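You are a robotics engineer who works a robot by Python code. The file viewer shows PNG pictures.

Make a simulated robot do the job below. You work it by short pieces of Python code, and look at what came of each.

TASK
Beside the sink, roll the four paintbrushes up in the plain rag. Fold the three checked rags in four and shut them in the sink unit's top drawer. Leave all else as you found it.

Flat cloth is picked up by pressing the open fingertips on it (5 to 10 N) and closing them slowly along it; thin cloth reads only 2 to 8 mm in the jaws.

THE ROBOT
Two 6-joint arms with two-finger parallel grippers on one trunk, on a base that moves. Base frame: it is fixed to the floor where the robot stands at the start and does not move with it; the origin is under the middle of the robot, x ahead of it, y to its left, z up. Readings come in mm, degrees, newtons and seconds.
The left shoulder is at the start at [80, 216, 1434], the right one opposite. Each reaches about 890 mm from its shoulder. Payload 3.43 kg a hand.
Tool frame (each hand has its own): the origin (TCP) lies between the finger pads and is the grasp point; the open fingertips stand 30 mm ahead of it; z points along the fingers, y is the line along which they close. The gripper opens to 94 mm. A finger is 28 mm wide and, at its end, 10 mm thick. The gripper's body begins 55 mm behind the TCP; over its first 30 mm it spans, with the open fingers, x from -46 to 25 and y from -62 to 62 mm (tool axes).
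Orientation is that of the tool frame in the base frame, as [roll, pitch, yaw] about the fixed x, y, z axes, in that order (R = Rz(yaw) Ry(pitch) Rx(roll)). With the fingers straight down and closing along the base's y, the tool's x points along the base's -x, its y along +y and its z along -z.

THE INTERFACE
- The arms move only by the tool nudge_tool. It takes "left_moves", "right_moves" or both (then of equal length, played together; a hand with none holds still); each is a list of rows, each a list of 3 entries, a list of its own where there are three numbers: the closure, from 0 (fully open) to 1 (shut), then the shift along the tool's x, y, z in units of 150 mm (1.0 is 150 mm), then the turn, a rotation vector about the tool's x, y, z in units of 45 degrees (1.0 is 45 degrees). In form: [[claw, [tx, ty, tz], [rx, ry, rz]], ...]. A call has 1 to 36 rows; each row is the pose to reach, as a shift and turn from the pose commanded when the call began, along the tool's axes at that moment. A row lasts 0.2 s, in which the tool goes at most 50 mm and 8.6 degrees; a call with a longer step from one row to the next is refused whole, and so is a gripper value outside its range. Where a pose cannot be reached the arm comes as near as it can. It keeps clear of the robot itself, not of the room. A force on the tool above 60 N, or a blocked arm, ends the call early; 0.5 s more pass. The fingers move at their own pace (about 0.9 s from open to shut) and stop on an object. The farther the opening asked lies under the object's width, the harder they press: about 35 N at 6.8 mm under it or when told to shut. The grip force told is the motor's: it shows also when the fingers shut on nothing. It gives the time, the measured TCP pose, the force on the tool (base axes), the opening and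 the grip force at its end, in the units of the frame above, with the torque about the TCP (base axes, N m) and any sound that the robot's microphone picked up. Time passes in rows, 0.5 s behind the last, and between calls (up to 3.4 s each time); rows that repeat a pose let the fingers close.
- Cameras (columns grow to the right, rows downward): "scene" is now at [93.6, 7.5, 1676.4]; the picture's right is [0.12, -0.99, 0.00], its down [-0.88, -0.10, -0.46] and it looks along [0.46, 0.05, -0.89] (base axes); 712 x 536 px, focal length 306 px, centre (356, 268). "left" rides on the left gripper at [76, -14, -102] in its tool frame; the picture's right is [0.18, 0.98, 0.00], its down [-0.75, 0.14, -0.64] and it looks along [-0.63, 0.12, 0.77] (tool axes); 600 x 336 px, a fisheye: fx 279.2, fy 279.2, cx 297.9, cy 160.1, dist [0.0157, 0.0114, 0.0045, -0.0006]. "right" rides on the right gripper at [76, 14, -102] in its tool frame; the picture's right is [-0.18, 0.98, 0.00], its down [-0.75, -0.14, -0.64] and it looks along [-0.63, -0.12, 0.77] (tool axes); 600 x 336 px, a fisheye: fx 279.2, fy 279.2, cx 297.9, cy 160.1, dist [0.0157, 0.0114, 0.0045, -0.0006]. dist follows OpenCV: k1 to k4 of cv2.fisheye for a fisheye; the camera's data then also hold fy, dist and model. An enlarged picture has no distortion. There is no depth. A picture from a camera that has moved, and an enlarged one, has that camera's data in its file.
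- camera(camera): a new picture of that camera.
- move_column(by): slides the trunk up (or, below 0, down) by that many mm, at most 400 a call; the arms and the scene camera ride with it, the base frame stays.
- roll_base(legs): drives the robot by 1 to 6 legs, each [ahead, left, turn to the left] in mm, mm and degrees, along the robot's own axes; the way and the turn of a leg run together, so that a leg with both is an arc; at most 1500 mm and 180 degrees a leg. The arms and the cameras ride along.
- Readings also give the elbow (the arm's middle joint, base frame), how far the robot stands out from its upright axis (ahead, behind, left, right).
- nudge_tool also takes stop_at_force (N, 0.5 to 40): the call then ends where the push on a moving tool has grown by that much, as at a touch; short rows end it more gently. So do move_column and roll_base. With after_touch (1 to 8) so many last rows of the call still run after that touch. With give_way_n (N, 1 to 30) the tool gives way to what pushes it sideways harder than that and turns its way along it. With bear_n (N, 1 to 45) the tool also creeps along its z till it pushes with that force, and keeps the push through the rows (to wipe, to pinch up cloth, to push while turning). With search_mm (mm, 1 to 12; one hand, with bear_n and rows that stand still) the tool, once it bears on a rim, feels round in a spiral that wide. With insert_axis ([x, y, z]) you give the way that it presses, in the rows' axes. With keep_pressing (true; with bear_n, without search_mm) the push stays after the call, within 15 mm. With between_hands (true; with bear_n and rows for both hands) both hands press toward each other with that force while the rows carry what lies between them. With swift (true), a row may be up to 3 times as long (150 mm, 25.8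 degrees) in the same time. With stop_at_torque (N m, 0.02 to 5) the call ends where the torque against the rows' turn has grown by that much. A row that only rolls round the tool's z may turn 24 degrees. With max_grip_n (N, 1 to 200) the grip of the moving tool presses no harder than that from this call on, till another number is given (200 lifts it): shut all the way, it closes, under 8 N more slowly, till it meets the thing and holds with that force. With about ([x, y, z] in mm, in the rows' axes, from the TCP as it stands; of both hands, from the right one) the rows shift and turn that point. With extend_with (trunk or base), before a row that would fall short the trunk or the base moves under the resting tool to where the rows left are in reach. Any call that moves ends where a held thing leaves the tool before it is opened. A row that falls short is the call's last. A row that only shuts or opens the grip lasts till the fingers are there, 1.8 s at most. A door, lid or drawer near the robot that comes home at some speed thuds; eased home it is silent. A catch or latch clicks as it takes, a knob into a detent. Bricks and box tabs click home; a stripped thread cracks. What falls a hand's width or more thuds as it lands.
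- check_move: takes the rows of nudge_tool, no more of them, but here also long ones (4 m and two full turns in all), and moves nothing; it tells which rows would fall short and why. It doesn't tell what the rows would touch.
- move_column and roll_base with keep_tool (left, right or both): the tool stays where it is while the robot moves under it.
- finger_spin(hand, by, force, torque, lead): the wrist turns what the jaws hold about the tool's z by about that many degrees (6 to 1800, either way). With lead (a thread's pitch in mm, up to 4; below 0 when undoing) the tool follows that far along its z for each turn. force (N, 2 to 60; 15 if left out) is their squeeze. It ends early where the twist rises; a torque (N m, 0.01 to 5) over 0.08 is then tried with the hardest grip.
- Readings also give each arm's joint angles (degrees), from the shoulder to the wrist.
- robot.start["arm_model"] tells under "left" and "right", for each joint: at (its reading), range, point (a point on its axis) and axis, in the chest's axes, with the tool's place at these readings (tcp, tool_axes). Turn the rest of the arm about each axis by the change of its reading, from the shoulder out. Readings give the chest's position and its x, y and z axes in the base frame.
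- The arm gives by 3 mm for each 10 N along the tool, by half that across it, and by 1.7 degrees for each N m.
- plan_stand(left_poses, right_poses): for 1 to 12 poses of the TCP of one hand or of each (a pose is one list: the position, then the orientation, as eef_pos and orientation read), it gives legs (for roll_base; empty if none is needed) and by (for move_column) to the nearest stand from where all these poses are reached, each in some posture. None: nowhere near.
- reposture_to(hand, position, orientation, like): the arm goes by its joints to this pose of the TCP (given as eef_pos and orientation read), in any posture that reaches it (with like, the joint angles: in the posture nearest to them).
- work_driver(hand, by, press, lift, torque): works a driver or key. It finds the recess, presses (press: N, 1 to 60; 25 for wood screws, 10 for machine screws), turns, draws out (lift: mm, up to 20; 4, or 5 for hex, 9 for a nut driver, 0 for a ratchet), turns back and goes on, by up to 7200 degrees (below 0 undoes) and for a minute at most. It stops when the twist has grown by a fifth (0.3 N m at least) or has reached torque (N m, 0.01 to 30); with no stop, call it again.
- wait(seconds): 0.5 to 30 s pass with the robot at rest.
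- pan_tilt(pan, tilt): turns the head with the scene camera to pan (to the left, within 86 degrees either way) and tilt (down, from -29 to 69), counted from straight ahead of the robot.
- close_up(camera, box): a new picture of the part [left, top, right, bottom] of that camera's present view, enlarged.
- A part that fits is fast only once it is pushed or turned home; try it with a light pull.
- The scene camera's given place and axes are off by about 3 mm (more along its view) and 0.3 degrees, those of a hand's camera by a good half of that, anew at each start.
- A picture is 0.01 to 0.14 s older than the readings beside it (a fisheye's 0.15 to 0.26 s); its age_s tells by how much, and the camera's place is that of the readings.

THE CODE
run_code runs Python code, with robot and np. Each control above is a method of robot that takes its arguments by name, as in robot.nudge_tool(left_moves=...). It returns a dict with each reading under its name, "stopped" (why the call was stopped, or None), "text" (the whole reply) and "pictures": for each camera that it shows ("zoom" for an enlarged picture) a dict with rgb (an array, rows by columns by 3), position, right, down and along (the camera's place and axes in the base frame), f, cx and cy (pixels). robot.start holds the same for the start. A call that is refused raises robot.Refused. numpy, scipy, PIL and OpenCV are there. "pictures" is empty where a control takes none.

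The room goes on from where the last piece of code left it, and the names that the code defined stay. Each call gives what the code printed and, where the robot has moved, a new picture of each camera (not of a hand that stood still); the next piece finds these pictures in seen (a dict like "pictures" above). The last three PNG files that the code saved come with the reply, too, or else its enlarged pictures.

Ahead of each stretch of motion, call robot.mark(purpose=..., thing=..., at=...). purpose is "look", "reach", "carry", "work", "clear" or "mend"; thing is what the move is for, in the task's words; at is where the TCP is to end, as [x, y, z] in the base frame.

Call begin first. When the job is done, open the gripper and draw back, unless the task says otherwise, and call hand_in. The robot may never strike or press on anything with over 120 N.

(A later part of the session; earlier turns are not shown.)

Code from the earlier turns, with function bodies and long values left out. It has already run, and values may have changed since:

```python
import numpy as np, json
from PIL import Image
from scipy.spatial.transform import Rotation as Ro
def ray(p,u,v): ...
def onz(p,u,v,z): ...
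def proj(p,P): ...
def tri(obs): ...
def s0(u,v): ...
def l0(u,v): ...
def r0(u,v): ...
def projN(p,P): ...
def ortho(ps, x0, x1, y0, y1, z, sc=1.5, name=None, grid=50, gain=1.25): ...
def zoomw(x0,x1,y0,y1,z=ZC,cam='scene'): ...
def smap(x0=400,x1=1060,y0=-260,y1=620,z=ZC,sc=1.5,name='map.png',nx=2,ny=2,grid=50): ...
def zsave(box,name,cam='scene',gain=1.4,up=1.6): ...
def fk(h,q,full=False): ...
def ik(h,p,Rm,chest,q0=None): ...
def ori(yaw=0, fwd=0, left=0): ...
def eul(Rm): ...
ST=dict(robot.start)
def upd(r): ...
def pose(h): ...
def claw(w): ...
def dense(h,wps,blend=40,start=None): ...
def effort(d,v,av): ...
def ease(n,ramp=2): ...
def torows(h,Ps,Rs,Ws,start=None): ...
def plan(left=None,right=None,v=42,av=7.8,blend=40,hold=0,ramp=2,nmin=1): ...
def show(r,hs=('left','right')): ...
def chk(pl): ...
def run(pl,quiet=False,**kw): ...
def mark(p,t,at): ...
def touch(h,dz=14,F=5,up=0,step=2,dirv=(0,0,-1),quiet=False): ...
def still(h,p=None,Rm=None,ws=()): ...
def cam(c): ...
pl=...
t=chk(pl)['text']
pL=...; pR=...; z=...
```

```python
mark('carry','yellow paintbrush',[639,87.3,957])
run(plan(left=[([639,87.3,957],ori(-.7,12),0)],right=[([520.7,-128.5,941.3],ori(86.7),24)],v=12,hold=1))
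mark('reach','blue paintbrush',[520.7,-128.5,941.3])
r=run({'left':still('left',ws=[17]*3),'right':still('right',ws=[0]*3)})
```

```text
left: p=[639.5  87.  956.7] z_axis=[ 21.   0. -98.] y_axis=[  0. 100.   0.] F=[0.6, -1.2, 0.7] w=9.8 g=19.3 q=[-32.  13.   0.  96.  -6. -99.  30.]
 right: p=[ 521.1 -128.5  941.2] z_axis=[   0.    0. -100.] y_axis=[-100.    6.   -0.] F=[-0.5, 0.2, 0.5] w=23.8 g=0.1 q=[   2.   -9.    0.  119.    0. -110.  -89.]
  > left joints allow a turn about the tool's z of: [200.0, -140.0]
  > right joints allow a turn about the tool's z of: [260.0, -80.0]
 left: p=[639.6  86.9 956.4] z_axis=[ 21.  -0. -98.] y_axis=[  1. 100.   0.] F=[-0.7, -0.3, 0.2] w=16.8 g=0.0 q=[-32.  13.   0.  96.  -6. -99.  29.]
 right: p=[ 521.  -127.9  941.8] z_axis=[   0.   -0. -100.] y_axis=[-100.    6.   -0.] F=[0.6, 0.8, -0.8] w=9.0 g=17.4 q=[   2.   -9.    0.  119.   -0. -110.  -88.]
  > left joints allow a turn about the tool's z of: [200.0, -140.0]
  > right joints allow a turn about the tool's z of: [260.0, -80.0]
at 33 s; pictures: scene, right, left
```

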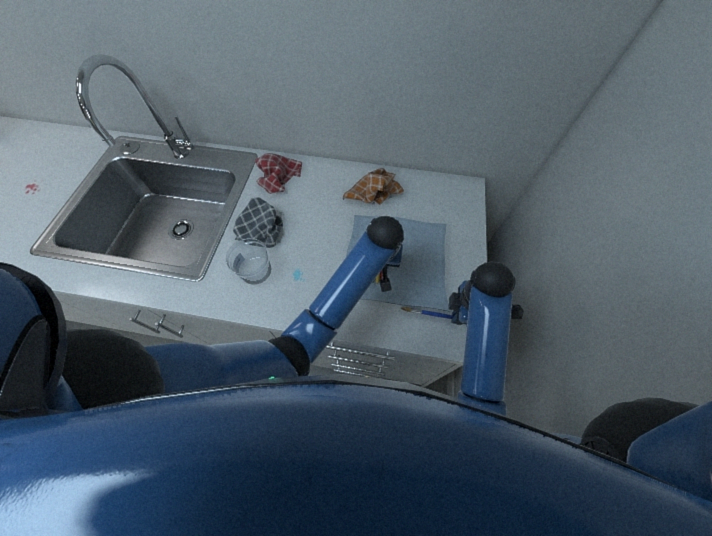

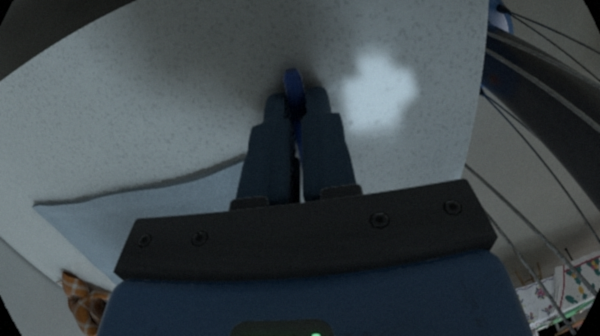

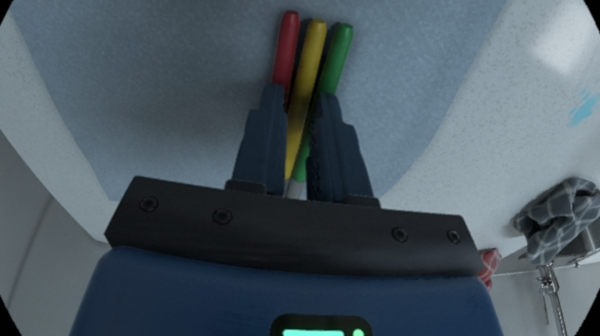

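```python
pl=plan(left=[([637,87,990],None,17),([660,200,1000],ori(0,6),40),([682,265,985],ori(0,0),60)],
        right=[([521,-128,978],ori(86.7,4),0),([570,-50,988],ori(45,5),0),([620,93.5,980],ori(-.6,1),0),([620,93.5,968],ori(-.6),0)],blend=25)
t=chk(pl)['text']; print(len(pl['left'][0]),t)
if 'every row' in t:
    mark('carry','blue paintbrush',[620,93.5,955]); run(pl)
    pL=cam('left');pR=cam('right')
    ortho(pR,560,800,0,200,919.5,4,'mR.png',grid=20)
    ortho(pL,560,840,20,260,919.5,3,'mL.png',grid=20)
```

```text
14 every row is in reach
 left: p=[681.5 265.3 985.6] z_axis=[   0.   -0. -100.] y_axis=[ -1. 100.  -0.] F=[-1.7, -0.2, -0.8] w=60.8 g=0.1 q=[  -6.   18.    0.   95.    0. -113.    6.]
 right: p=[619.7  93.7 967.9] z_axis=[  -1.    1. -100.] y_axis=[  1. 100.   1.] F=[-1.4, 0.7, -0.7] w=9.0 g=18.1 q=[ -28.   16.    0.   95.    0. -111.   29.]
  > left joints allow a turn about the tool's z of: [170.0, -160.0]
  > right joints allow a turn about the tool's z of: [140.0, -200.0]
at 36 s; pictures: scene, right, left, mR.png, mL.png
```

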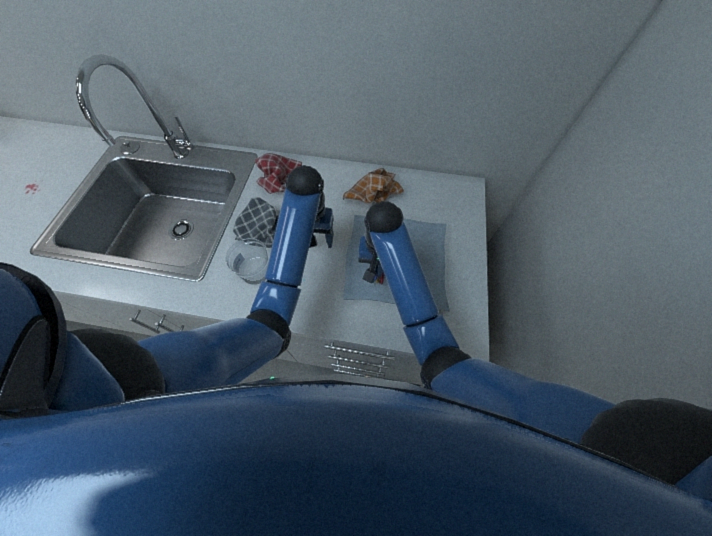

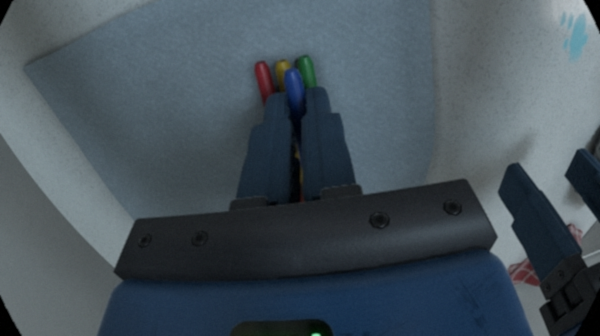

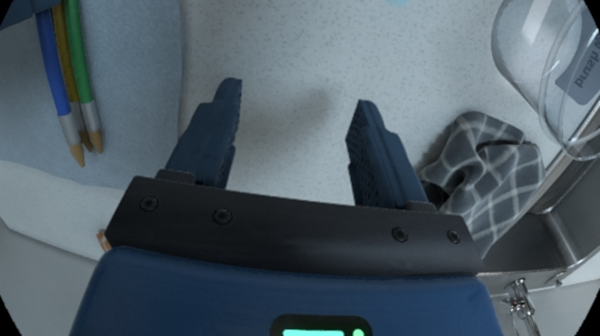

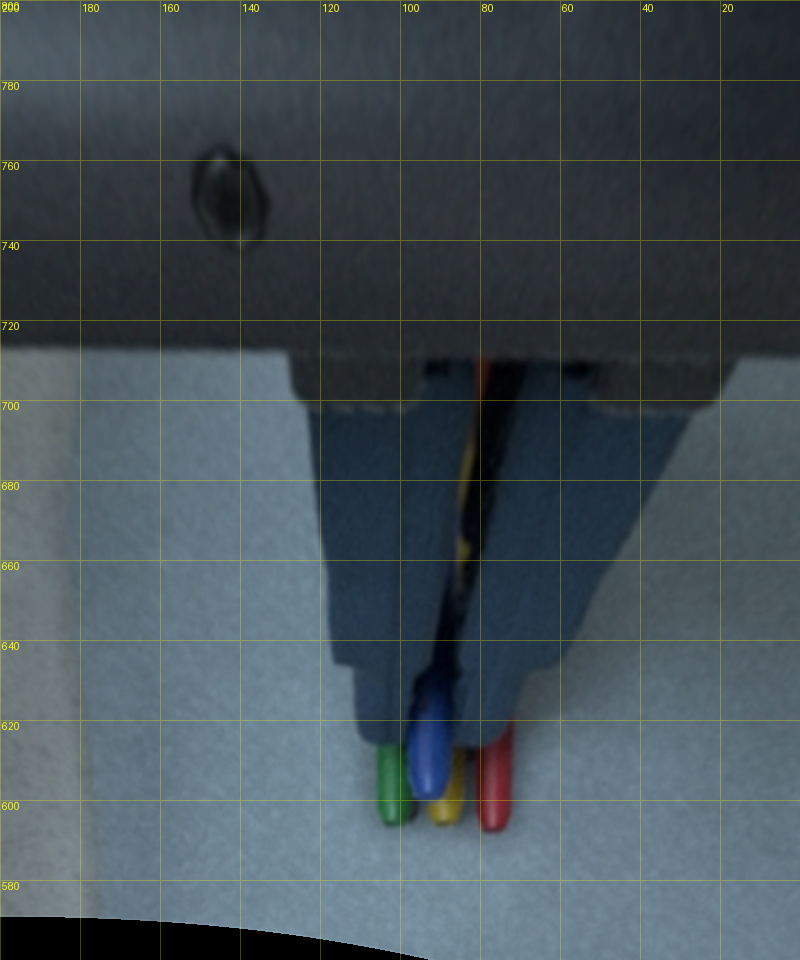

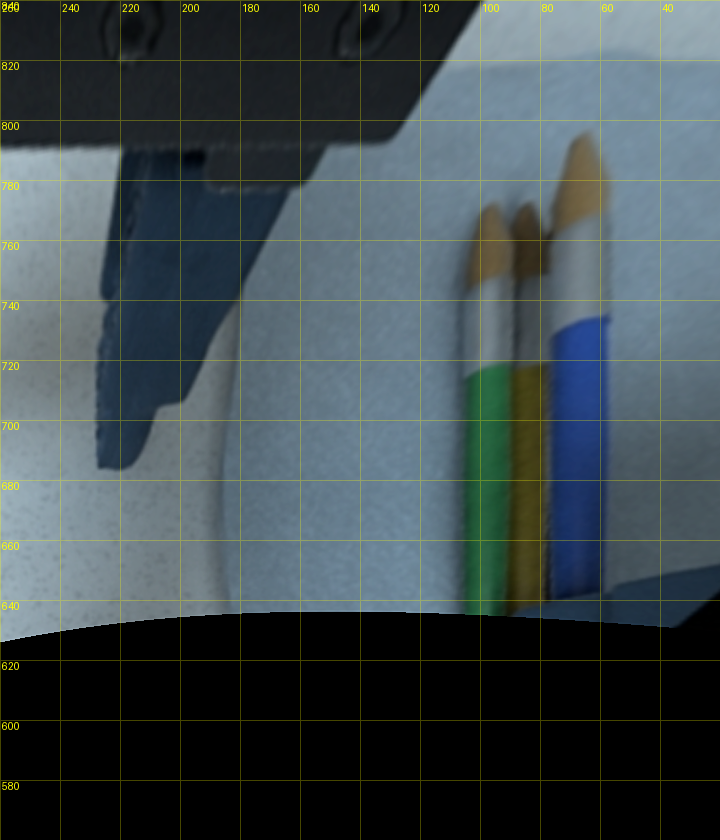

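```python
mark('carry','blue paintbrush',[620,94.5,955])
run(plan(right=[([620,94.5,955.5],ori(-1.5),0)],v=10,hold=1))
r=run({'right':still('right',ws=[17]*2)})
```

```text
right: p=[620.1  93.7 955.6] z_axis=[   0.   -0. -100.] y_axis=[  2. 100.  -0.] F=[-1.1, -0.1, -0.6] w=9.0 g=18.1 q=[ -28.   15.    0.   94.   -0. -109.   30.]
  > right joints allow a turn about the tool's z of: [140.0, -200.0]
 right: p=[620.2  94.7 955.3] z_axis=[   0.   -0. -100.] y_axis=[  2. 100.  -0.] F=[-0.5, 1.4, 0.4] w=16.9 g=0.1 q=[ -29.   15.    0.   94.   -0. -109.   30.]
  > right joints allow a turn about the tool's z of: [140.0, -200.0]
at 38 s; pictures: scene, right
```

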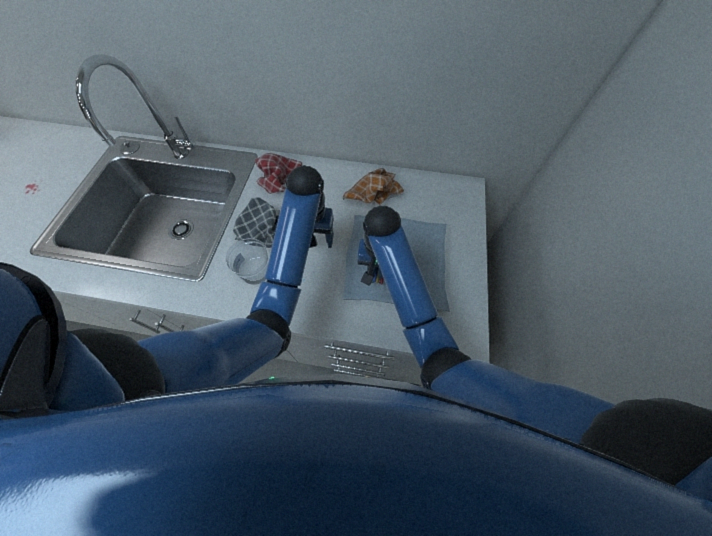

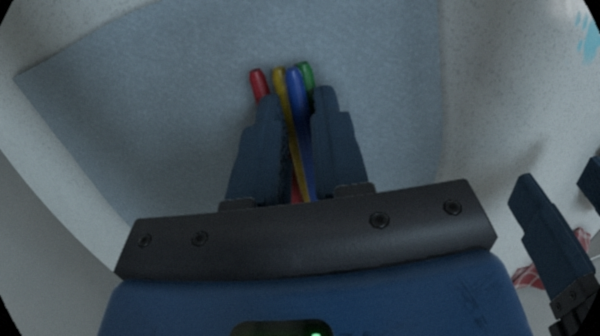

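```python
def ori2(yaw=0,tilt=0,roll=0):
    # heading yaw, fingers tipped by tilt toward that heading, then rolled about the fingers' axis (as a yaw when vertical)
    return Ro.from_euler('z',yaw,degrees=True).as_matrix()@ori(roll,tilt)
pl=plan(left=[([600,265,995],ori2(-10,15),80),([480,215,975],ori2(-25,35),94)],
        right=[([620,94.7,975],None,18),([682,158,975],ori(0),40),([682,158,950],None,40)],blend=20)
t=chk(pl)['text']; print(len(pl['left'][0]),t)
if 'every row' in t:
    mark('reach','plain rag',[682,158,944]); run(pl)
    pR=cam('right'); ortho(pR,620,800,60,240,913,4,'mR.png',grid=20)
    z=zoomw(520,840,-120,220); ortho(z,520,840,-120,220,913,3,'map.png',grid=20);
```

```text
8 every row is in reach
 left: p=[479.6 216.2 975. ] z_axis=[ 52. -24. -82.] y_axis=[43. 91. -0.] F=[1.2, -1.3, 0.2] w=92.8 g=0.0 q=[-19. -33.   0. 136.   4. -68.  -7.]
 right: p=[681.8 157.9 949.7] z_axis=[  -0.   -1. -100.] y_axis=[  1. 100.  -1.] F=[-0.4, 1.4, -1.3] w=40.0 g=0.0 q=[ -31.   29.    0.   71.   -0. -100.   32.]
  > left joints allow a turn about the tool's z of: [160.0, -180.0]
  > right joints allow a turn about the tool's z of: [140.0, -200.0]
at 40 s; pictures: scene, right, left, mR.png, map.png
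```

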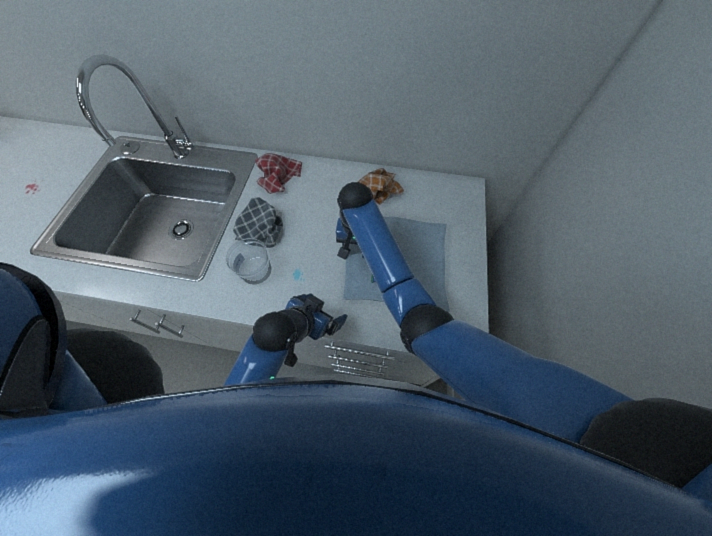

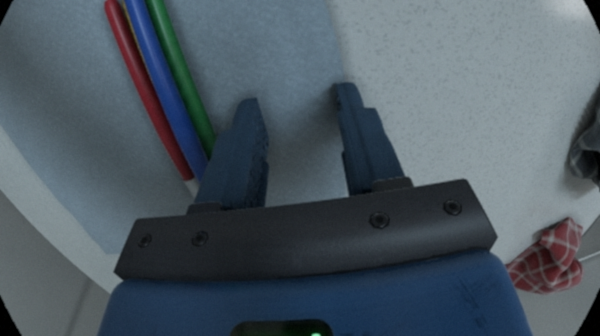

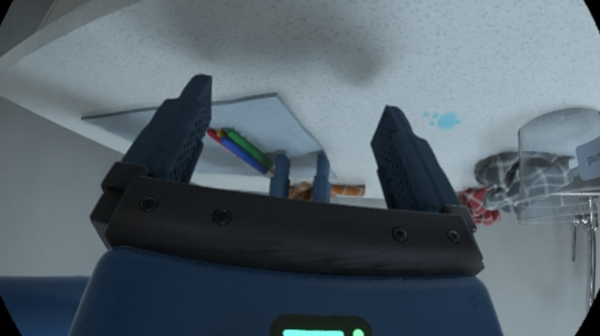

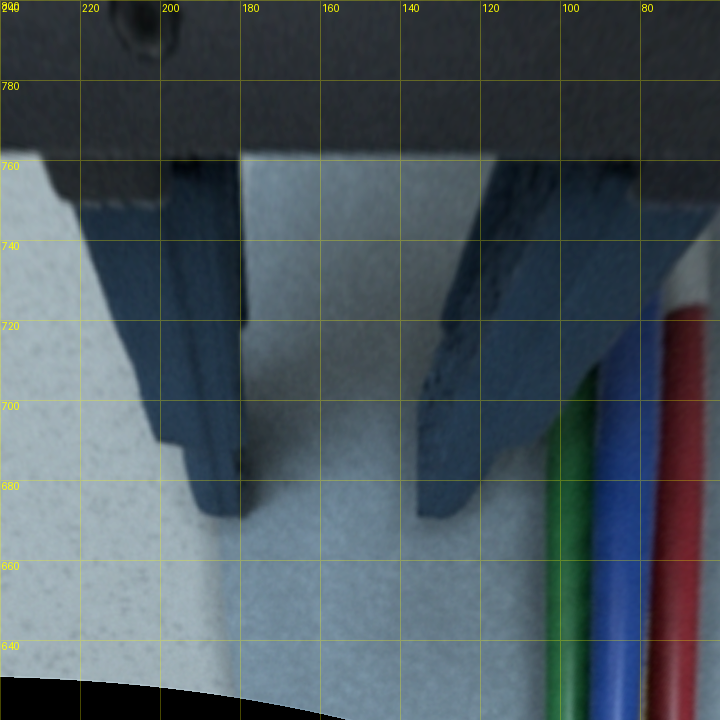

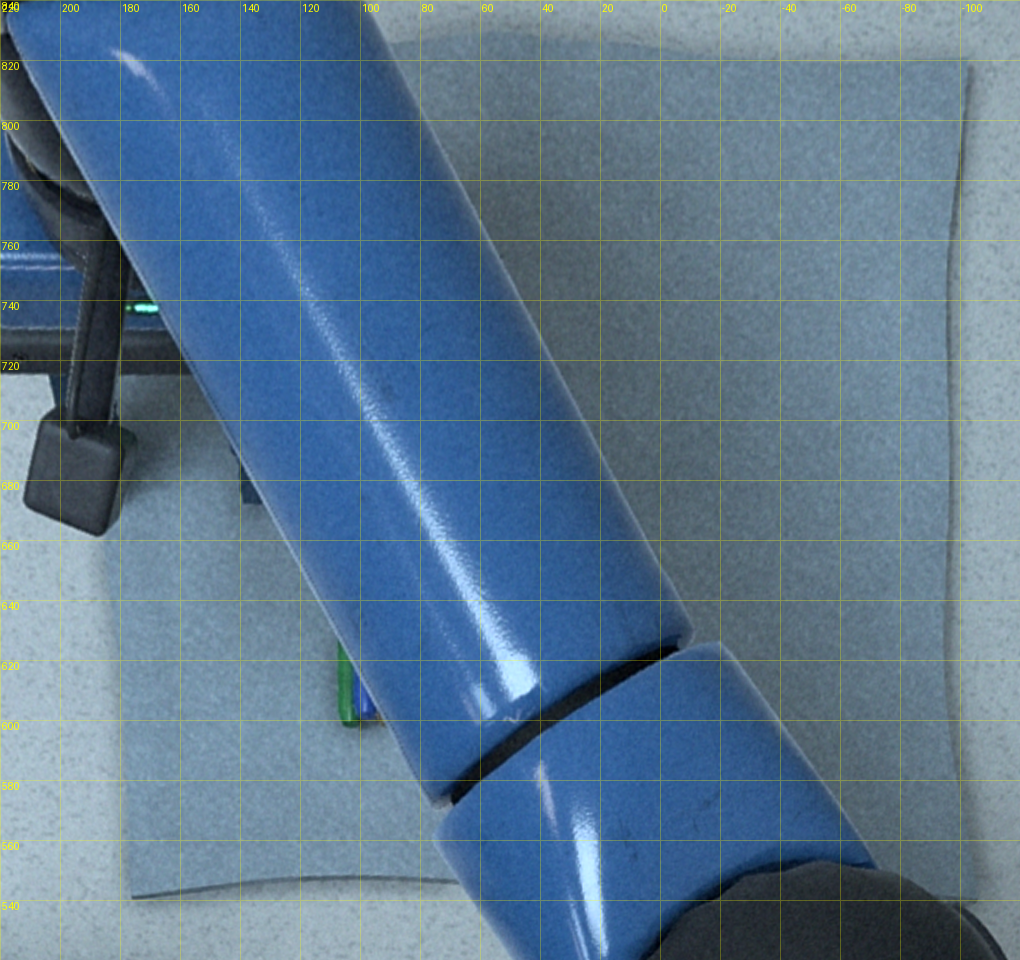

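```python
def hz(c,P,half=60,name=None,gain=1.5,up=1.5,rot=True):
    p=cam(c); u,v=proj(p,P); H,W=p['rgb'].shape[:2]; hh=half*H/W
    u=np.clip(u,half,W-half); v=np.clip(v,hh,H-hh)
    z=robot.close_up(camera=c,box=[int(u-half),int(v-hh),int(u+half),int(v+hh)])['pictures']['zoom']
    im=Image.fromarray(np.clip(z['rgb']*float(gain),0,255).astype(np.uint8)); im=im.resize((int(im.width*up),int(im.height*up)),Image.BICUBIC)
    if rot and c!='scene': im=im.rotate(180)
    im.save(name or f'z{c}.png'); return z
mark('work','plain rag',[682,141,943])
ws=[40,40,40,36,32,28,24,20,16,12,8,0,0]
Ps=[np.array([682,157-(40-max(w,8))/2,944.]) for w in ws]
r=run({'right':(Ps,[ori(0)]*len(ws),ws)},bear_n=7)
hz('left',[660,135,925],65); hz('right',[682,141,920],110);
```

```text
right: p=[682.1 142.  943. ] z_axis=[   1.    1. -100.] y_axis=[ -1. 100.   1.] F=[0.2, 3.1, 7.2] w=8.5 g=18.0 q=[-30.  28.   0.  72.   0. -99.  29.]
  > right joints allow a turn about the tool's z of: [140.0, -200.0]
at 43 s; pictures: scene, right, zleft.png, zright.png
```

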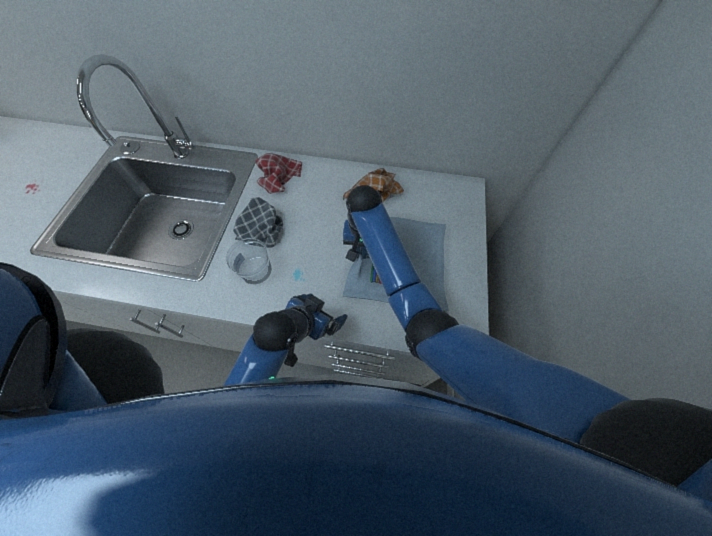

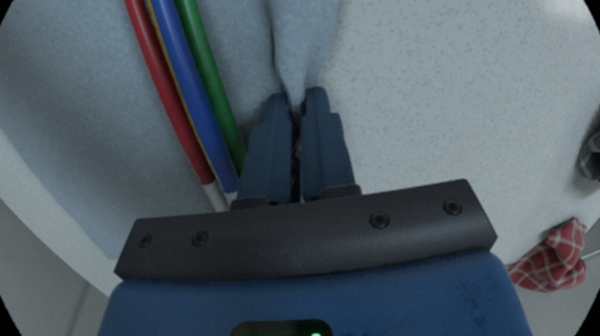

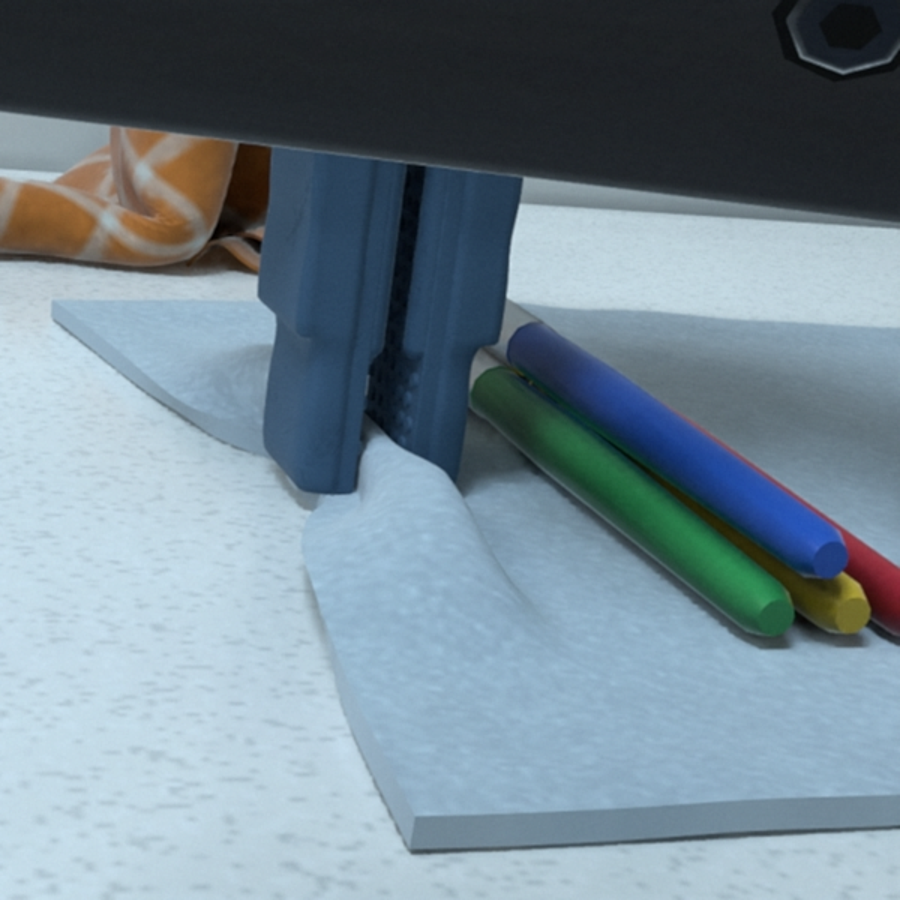

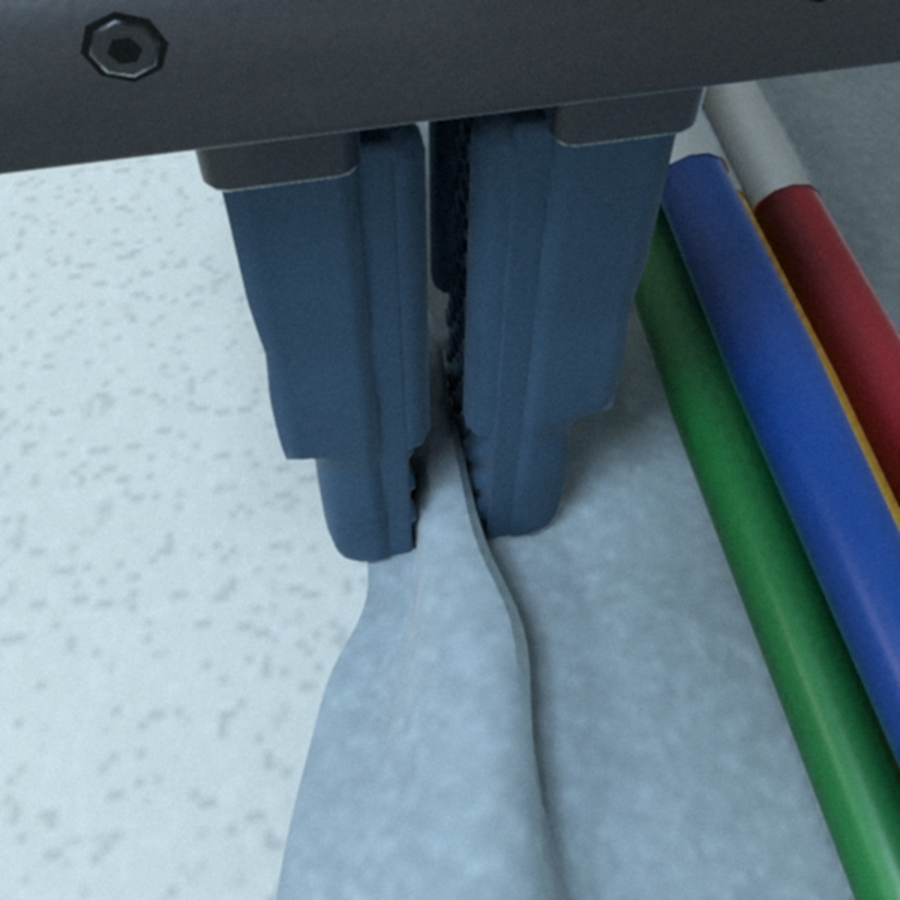

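```python
def T(tip,Rm,w=None,d=30): return (np.array(tip,float)-d*Rm[:,2],Rm,w)
mark('work','plain rag',T([682,104,951],ori(left=35))[0])
pl=plan(right=[T([682,137,932],ori(left=8),0),T([682,122,947],ori(left=22),0),T([682,104,951],ori(left=35),0)],v=12,av=6,blend=10)
print(len(pl['right'][0]),chk(pl)['text'])
run(pl)
hz('left',[640,115,930],75); hz('right',[682,104,940],150);
```

```text
8 every row is in reach
 right: p=[682.1  85.2 972.7] z_axis=[ -0.  57. -82.] y_axis=[ 0. 82. 57.] F=[-1.8, 1.9, -1.3] w=6.6 g=21.0 q=[-11.  17.   0.  87.  34. -96.  17.]
  > right joints allow a turn about the tool's z of: [150.0, -190.0]
at 45 s; pictures: scene, right, zleft.png, zright.png
```

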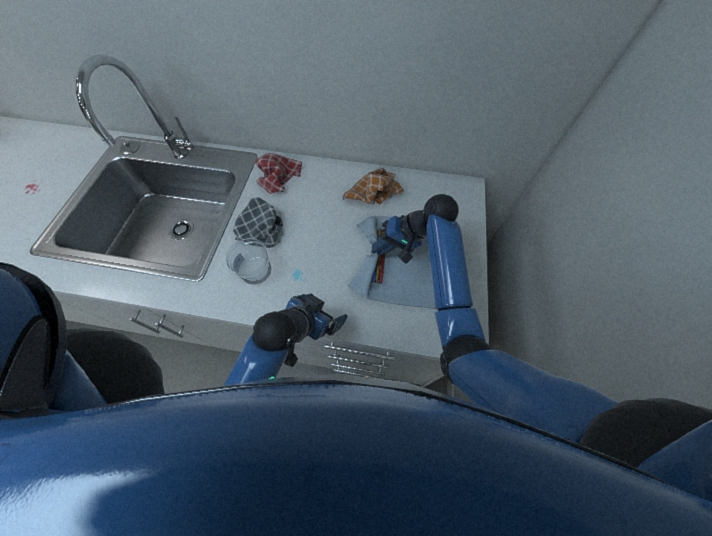

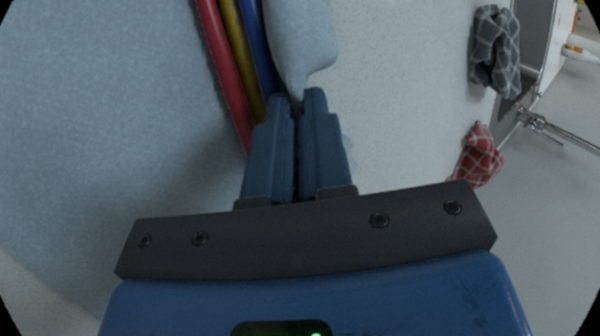

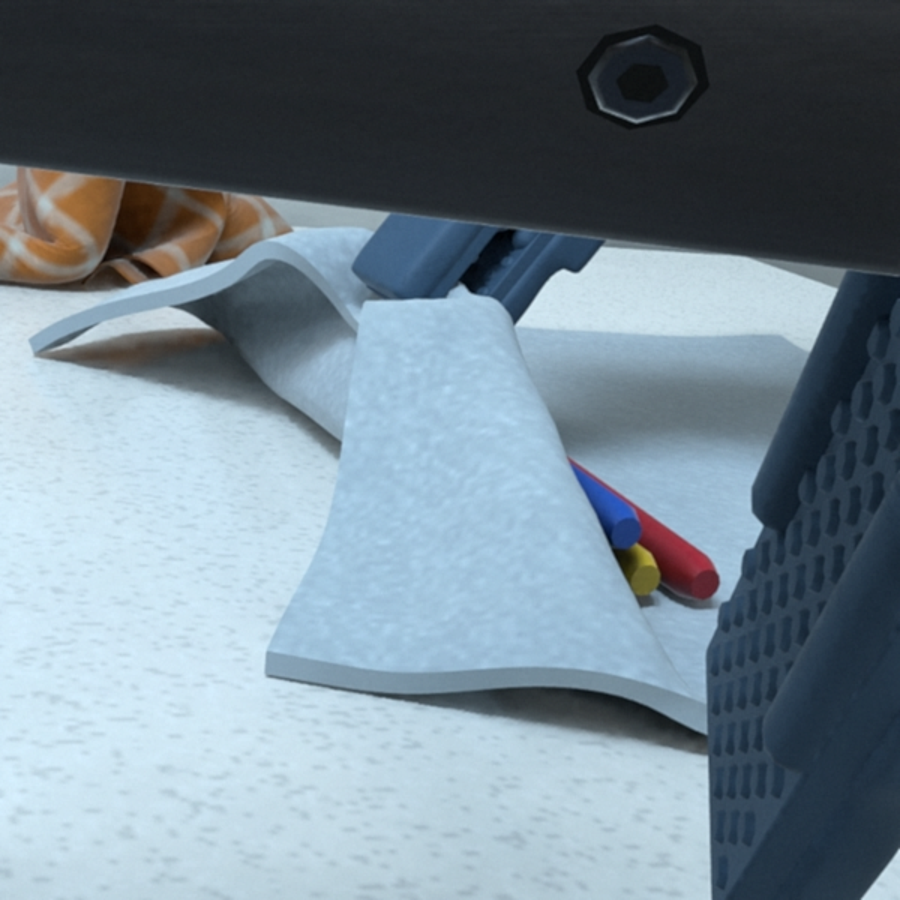

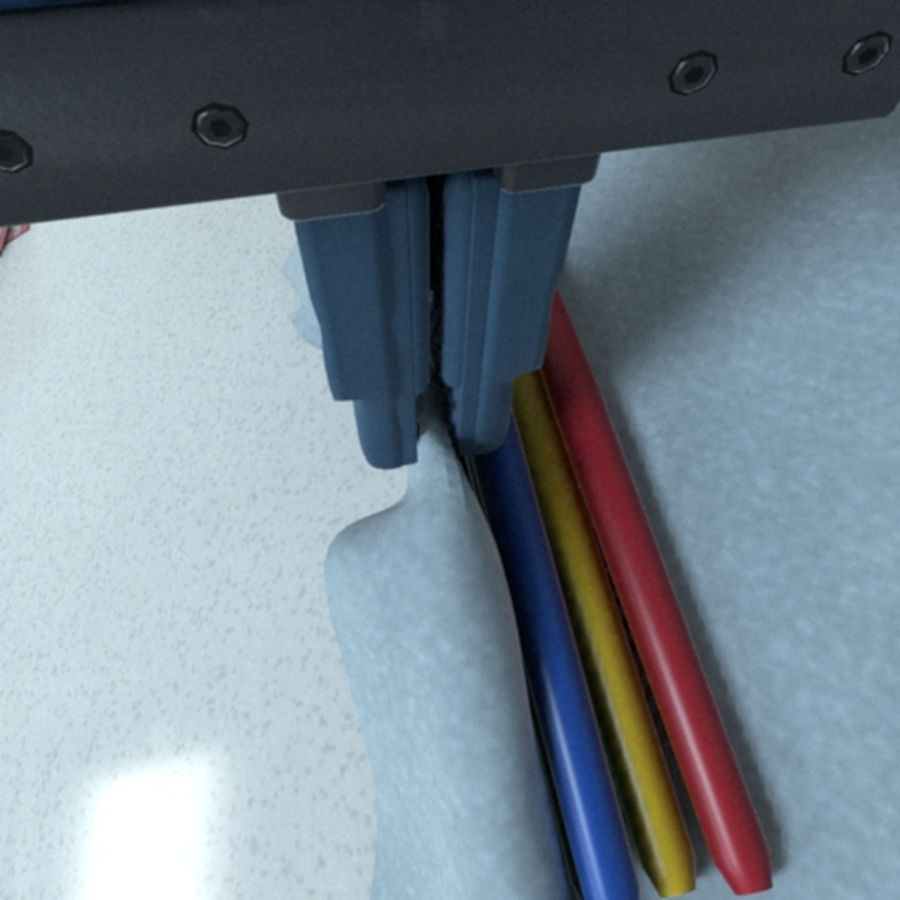

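```python
mark('mend','plain rag',[682,158,946])
pl=plan(right=[T([682,122,946],ori(left=22),0),T([682,139,932],ori(left=8),0),T([682,146,916],ori(),0)],v=16,av=7.5,blend=10)
Ps,Rs,Ws=pl['right']
for w in(16,28,40):
    Ps.append(np.array([682,146+(w-8)/2,945.5]));Rs.append(ori());Ws.append(w)
run(pl)
hz('left',[640,130,925],75);
# test the two-hand poses
RL=ori(0,18,-5); RR=ori(0,8,-5)
pl=plan(left=[([520,200,985],ori2(-10,25),50),T([575,164,935],RL,30)],right=[([690,160,975],ori(0,3),36),T([787,164,935],RR,30)])
print(chk(pl)['text'])
```

```text
right: p=[682.3 162.7 944.9] z_axis=[  -1.   -0. -100.] y_axis=[  1. 100.  -0.] F=[-0.8, -0.2, 2.1] w=40.5 g=0.1 q=[-32.  30.   0.  69.   0. -99.  32.]
  > right joints allow a turn about the tool's z of: [140.0, -200.0]
every row is in reach
at 48 s; pictures: scene, right, zleft.png
```

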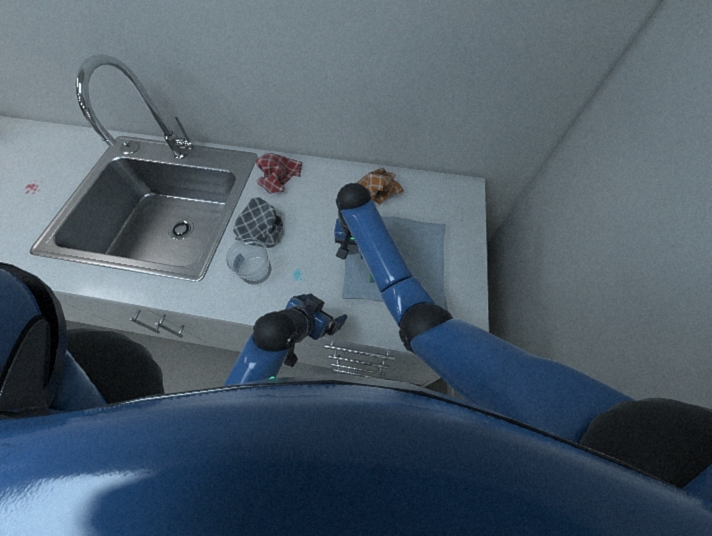

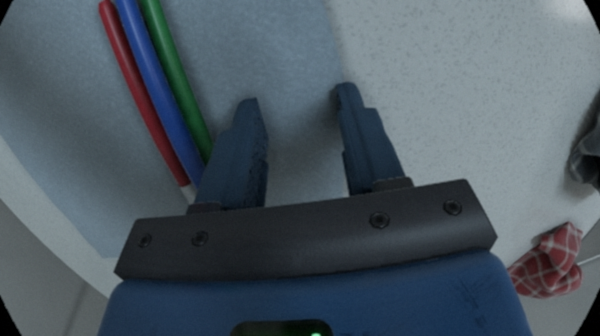

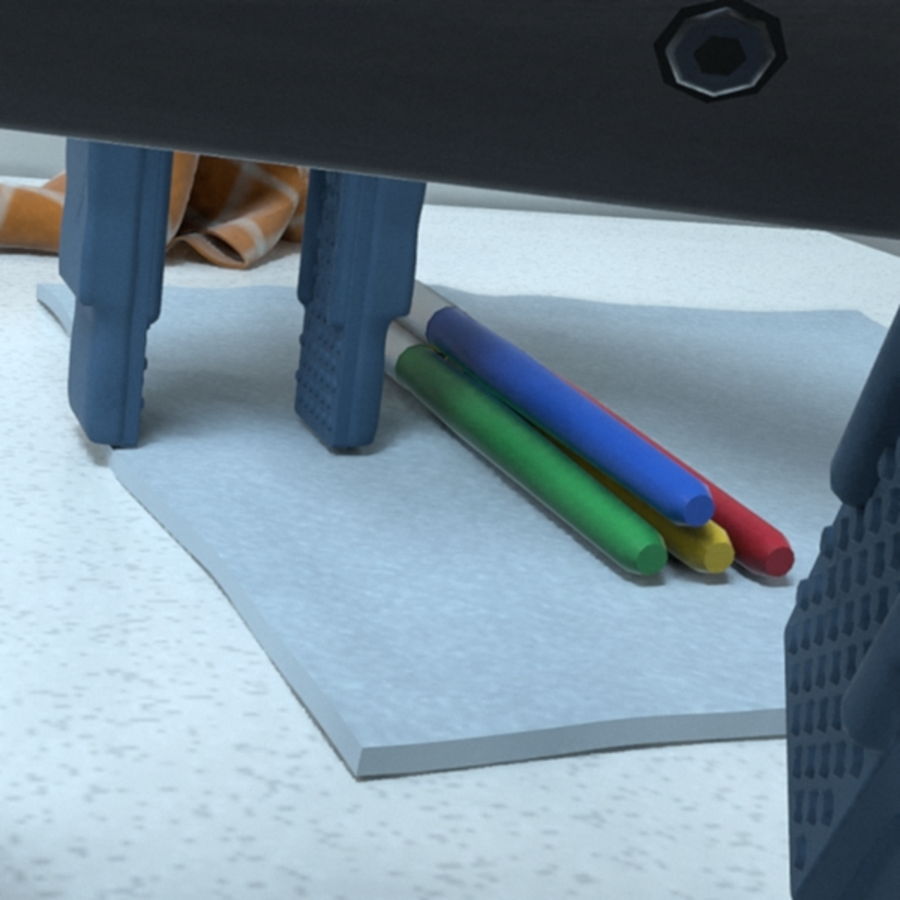

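```python
RL=ori(0,15,-5); RR=ori(0,7,-5)
pl=plan(left=[([520,195,985],ori2(-10,25),50),T([572,166,932],RL,32)],right=[([686,162,968],ori(0,2),36),T([790,166,932],RR,32)],blend=20)
t=chk(pl)['text'];print(t)
if 'every row' in t:
    mark('reach','plain rag',T([790,166,914],RR)[0]); run(pl)
    pL=cam('left');pR=cam('right')
    ortho(pR,720,860,60,240,914,4,'mR.png',grid=20)
    ortho(pL,500,680,60,240,914,4,'mL.png',grid=20)
```

```text
every row is in reach
 left: p=[564.9 168.4 961.3] z_axis=[ 26.  -8. -96.] y_axis=[ -0. 100.  -8.] F=[0.2, -1.4, 0.0] w=67.8 g=0.1 q=[-25.  -5.   0. 118.  -2. -97.  25.]
 right: p=[785.9 168.1 961.8] z_axis=[ 12.  -8. -99.] y_axis=[  0. 100.  -8.] F=[0.4, 0.3, -0.9] w=32.3 g=0.0 q=[-30.  48.   0.  38.  -7. -83.  30.]
  > left joints allow a turn about the tool's z of: [190.0, -140.0]
  > right joints allow a turn about the tool's z of: [140.0, -200.0]
at 50 s; pictures: scene, right, left, mR.png, mL.png
```

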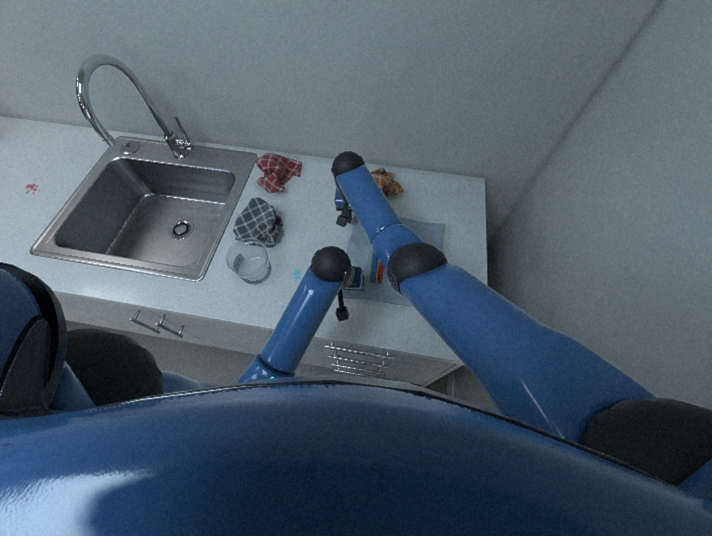

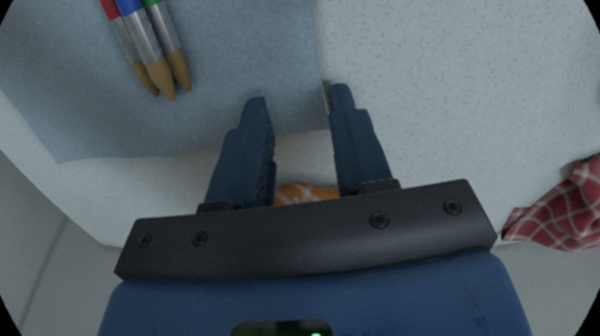

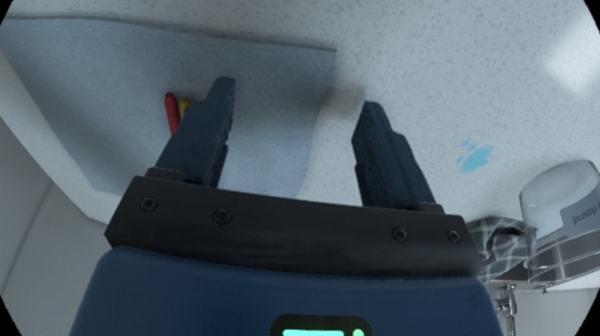

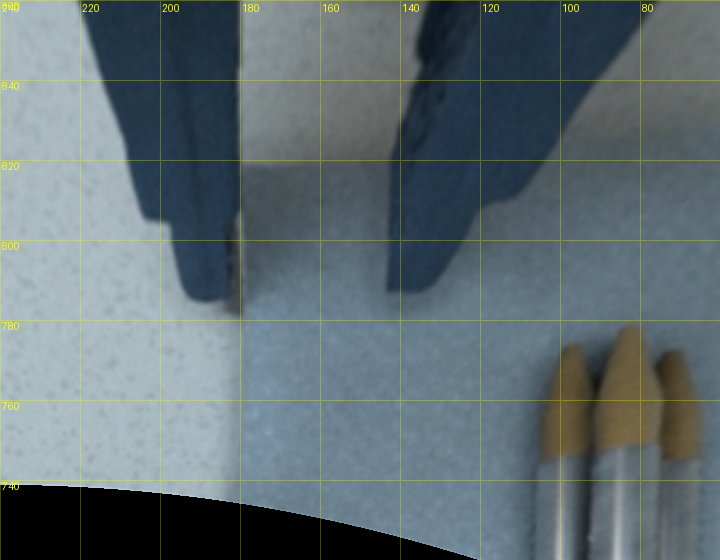

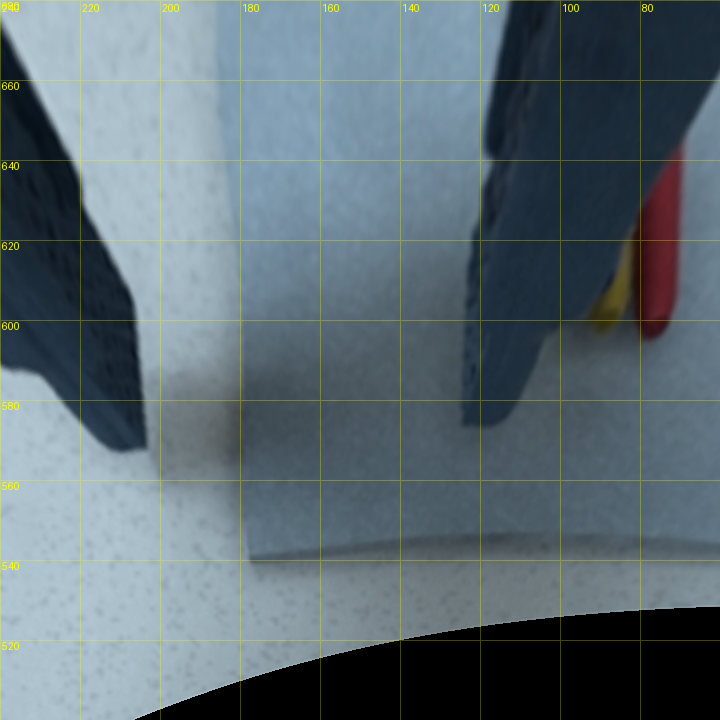

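```python
mark('reach','plain rag',T([790,165,914],RR)[0])
run(plan(left=[T([572,165,917.5],RL,32)],right=[T([790,165.5,916],RR,32)],v=10,hold=1))
def pinch_rows(tip,Rm,w0,side,pre=4,wend=8):
    # side: +1 keeps the finger on tool +y still, -1 the one on -y, 0 closes about the middle
    ws=[w0]*pre+list(np.arange(w0-4,wend-.1,-4.))+[0,0]
    yh=Rm[:,1].copy(); yh[2]=0; yh/=np.linalg.norm(yh)
    Ps=[T(np.array(tip,float)+side*yh*(w0-max(w,wend))/2,Rm)[0] for w in ws]
    return (Ps,[Rm]*len(ws),[float(w) for w in ws])
if abs(ST['left_grip_width']-32)<3:
    mark('work','plain rag',T([790,153,914],RR)[0])
    r=run({'left':pinch_rows([572,165,916.5],RL,32,-1),'right':pinch_rows([790,165.5,915],RR,32,-1)},bear_n=6)
    hz('left',[572,153,920],110); hz('right',[790,153,920],110);
```

```text
left: p=[563.8 167.3 945.8] z_axis=[ 26.  -9. -96.] y_axis=[  0. 100.  -9.] F=[-0.4, 0.1, 0.3] w=31.8 g=0.2 q=[-25.  -6.   0. 116.  -2. -94.  25.]
 right: p=[786.6 168.5 946.1] z_axis=[ 12.  -9. -99.] y_axis=[ -1. 100.  -9.] F=[-0.4, -0.7, 0.1] w=32.3 g=0.0 q=[-30.  50.   0.  32.  -8. -78.  30.]
  > left joints allow a turn about the tool's z of: [190.0, -140.0]
  > right joints allow a turn about the tool's z of: [140.0, -200.0]
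 left: p=[565.2 154.6 944.3] z_axis=[ 26.  -8. -96.] y_axis=[ -0. 100.  -9.] F=[1.0, 1.1, 6.2] w=4.6 g=21.7 q=[-27.  -5.   0. 114.  -2. -94.  27.]
 right: p=[786.6 156.  943.1] z_axis=[ 12.  -9. -99.] y_axis=[  0. 100.  -9.] F=[-1.8, 1.3, 7.5] w=4.3 g=22.6 q=[-29.  49.   0.  34.  -8. -79.  30.]
  > left joints allow a turn about the tool's z of: [190.0, -140.0]
  > right joints allow a turn about the tool's z of: [140.0, -200.0]
at 55 s; pictures: scene, right, left, zleft.png, zright.png
```

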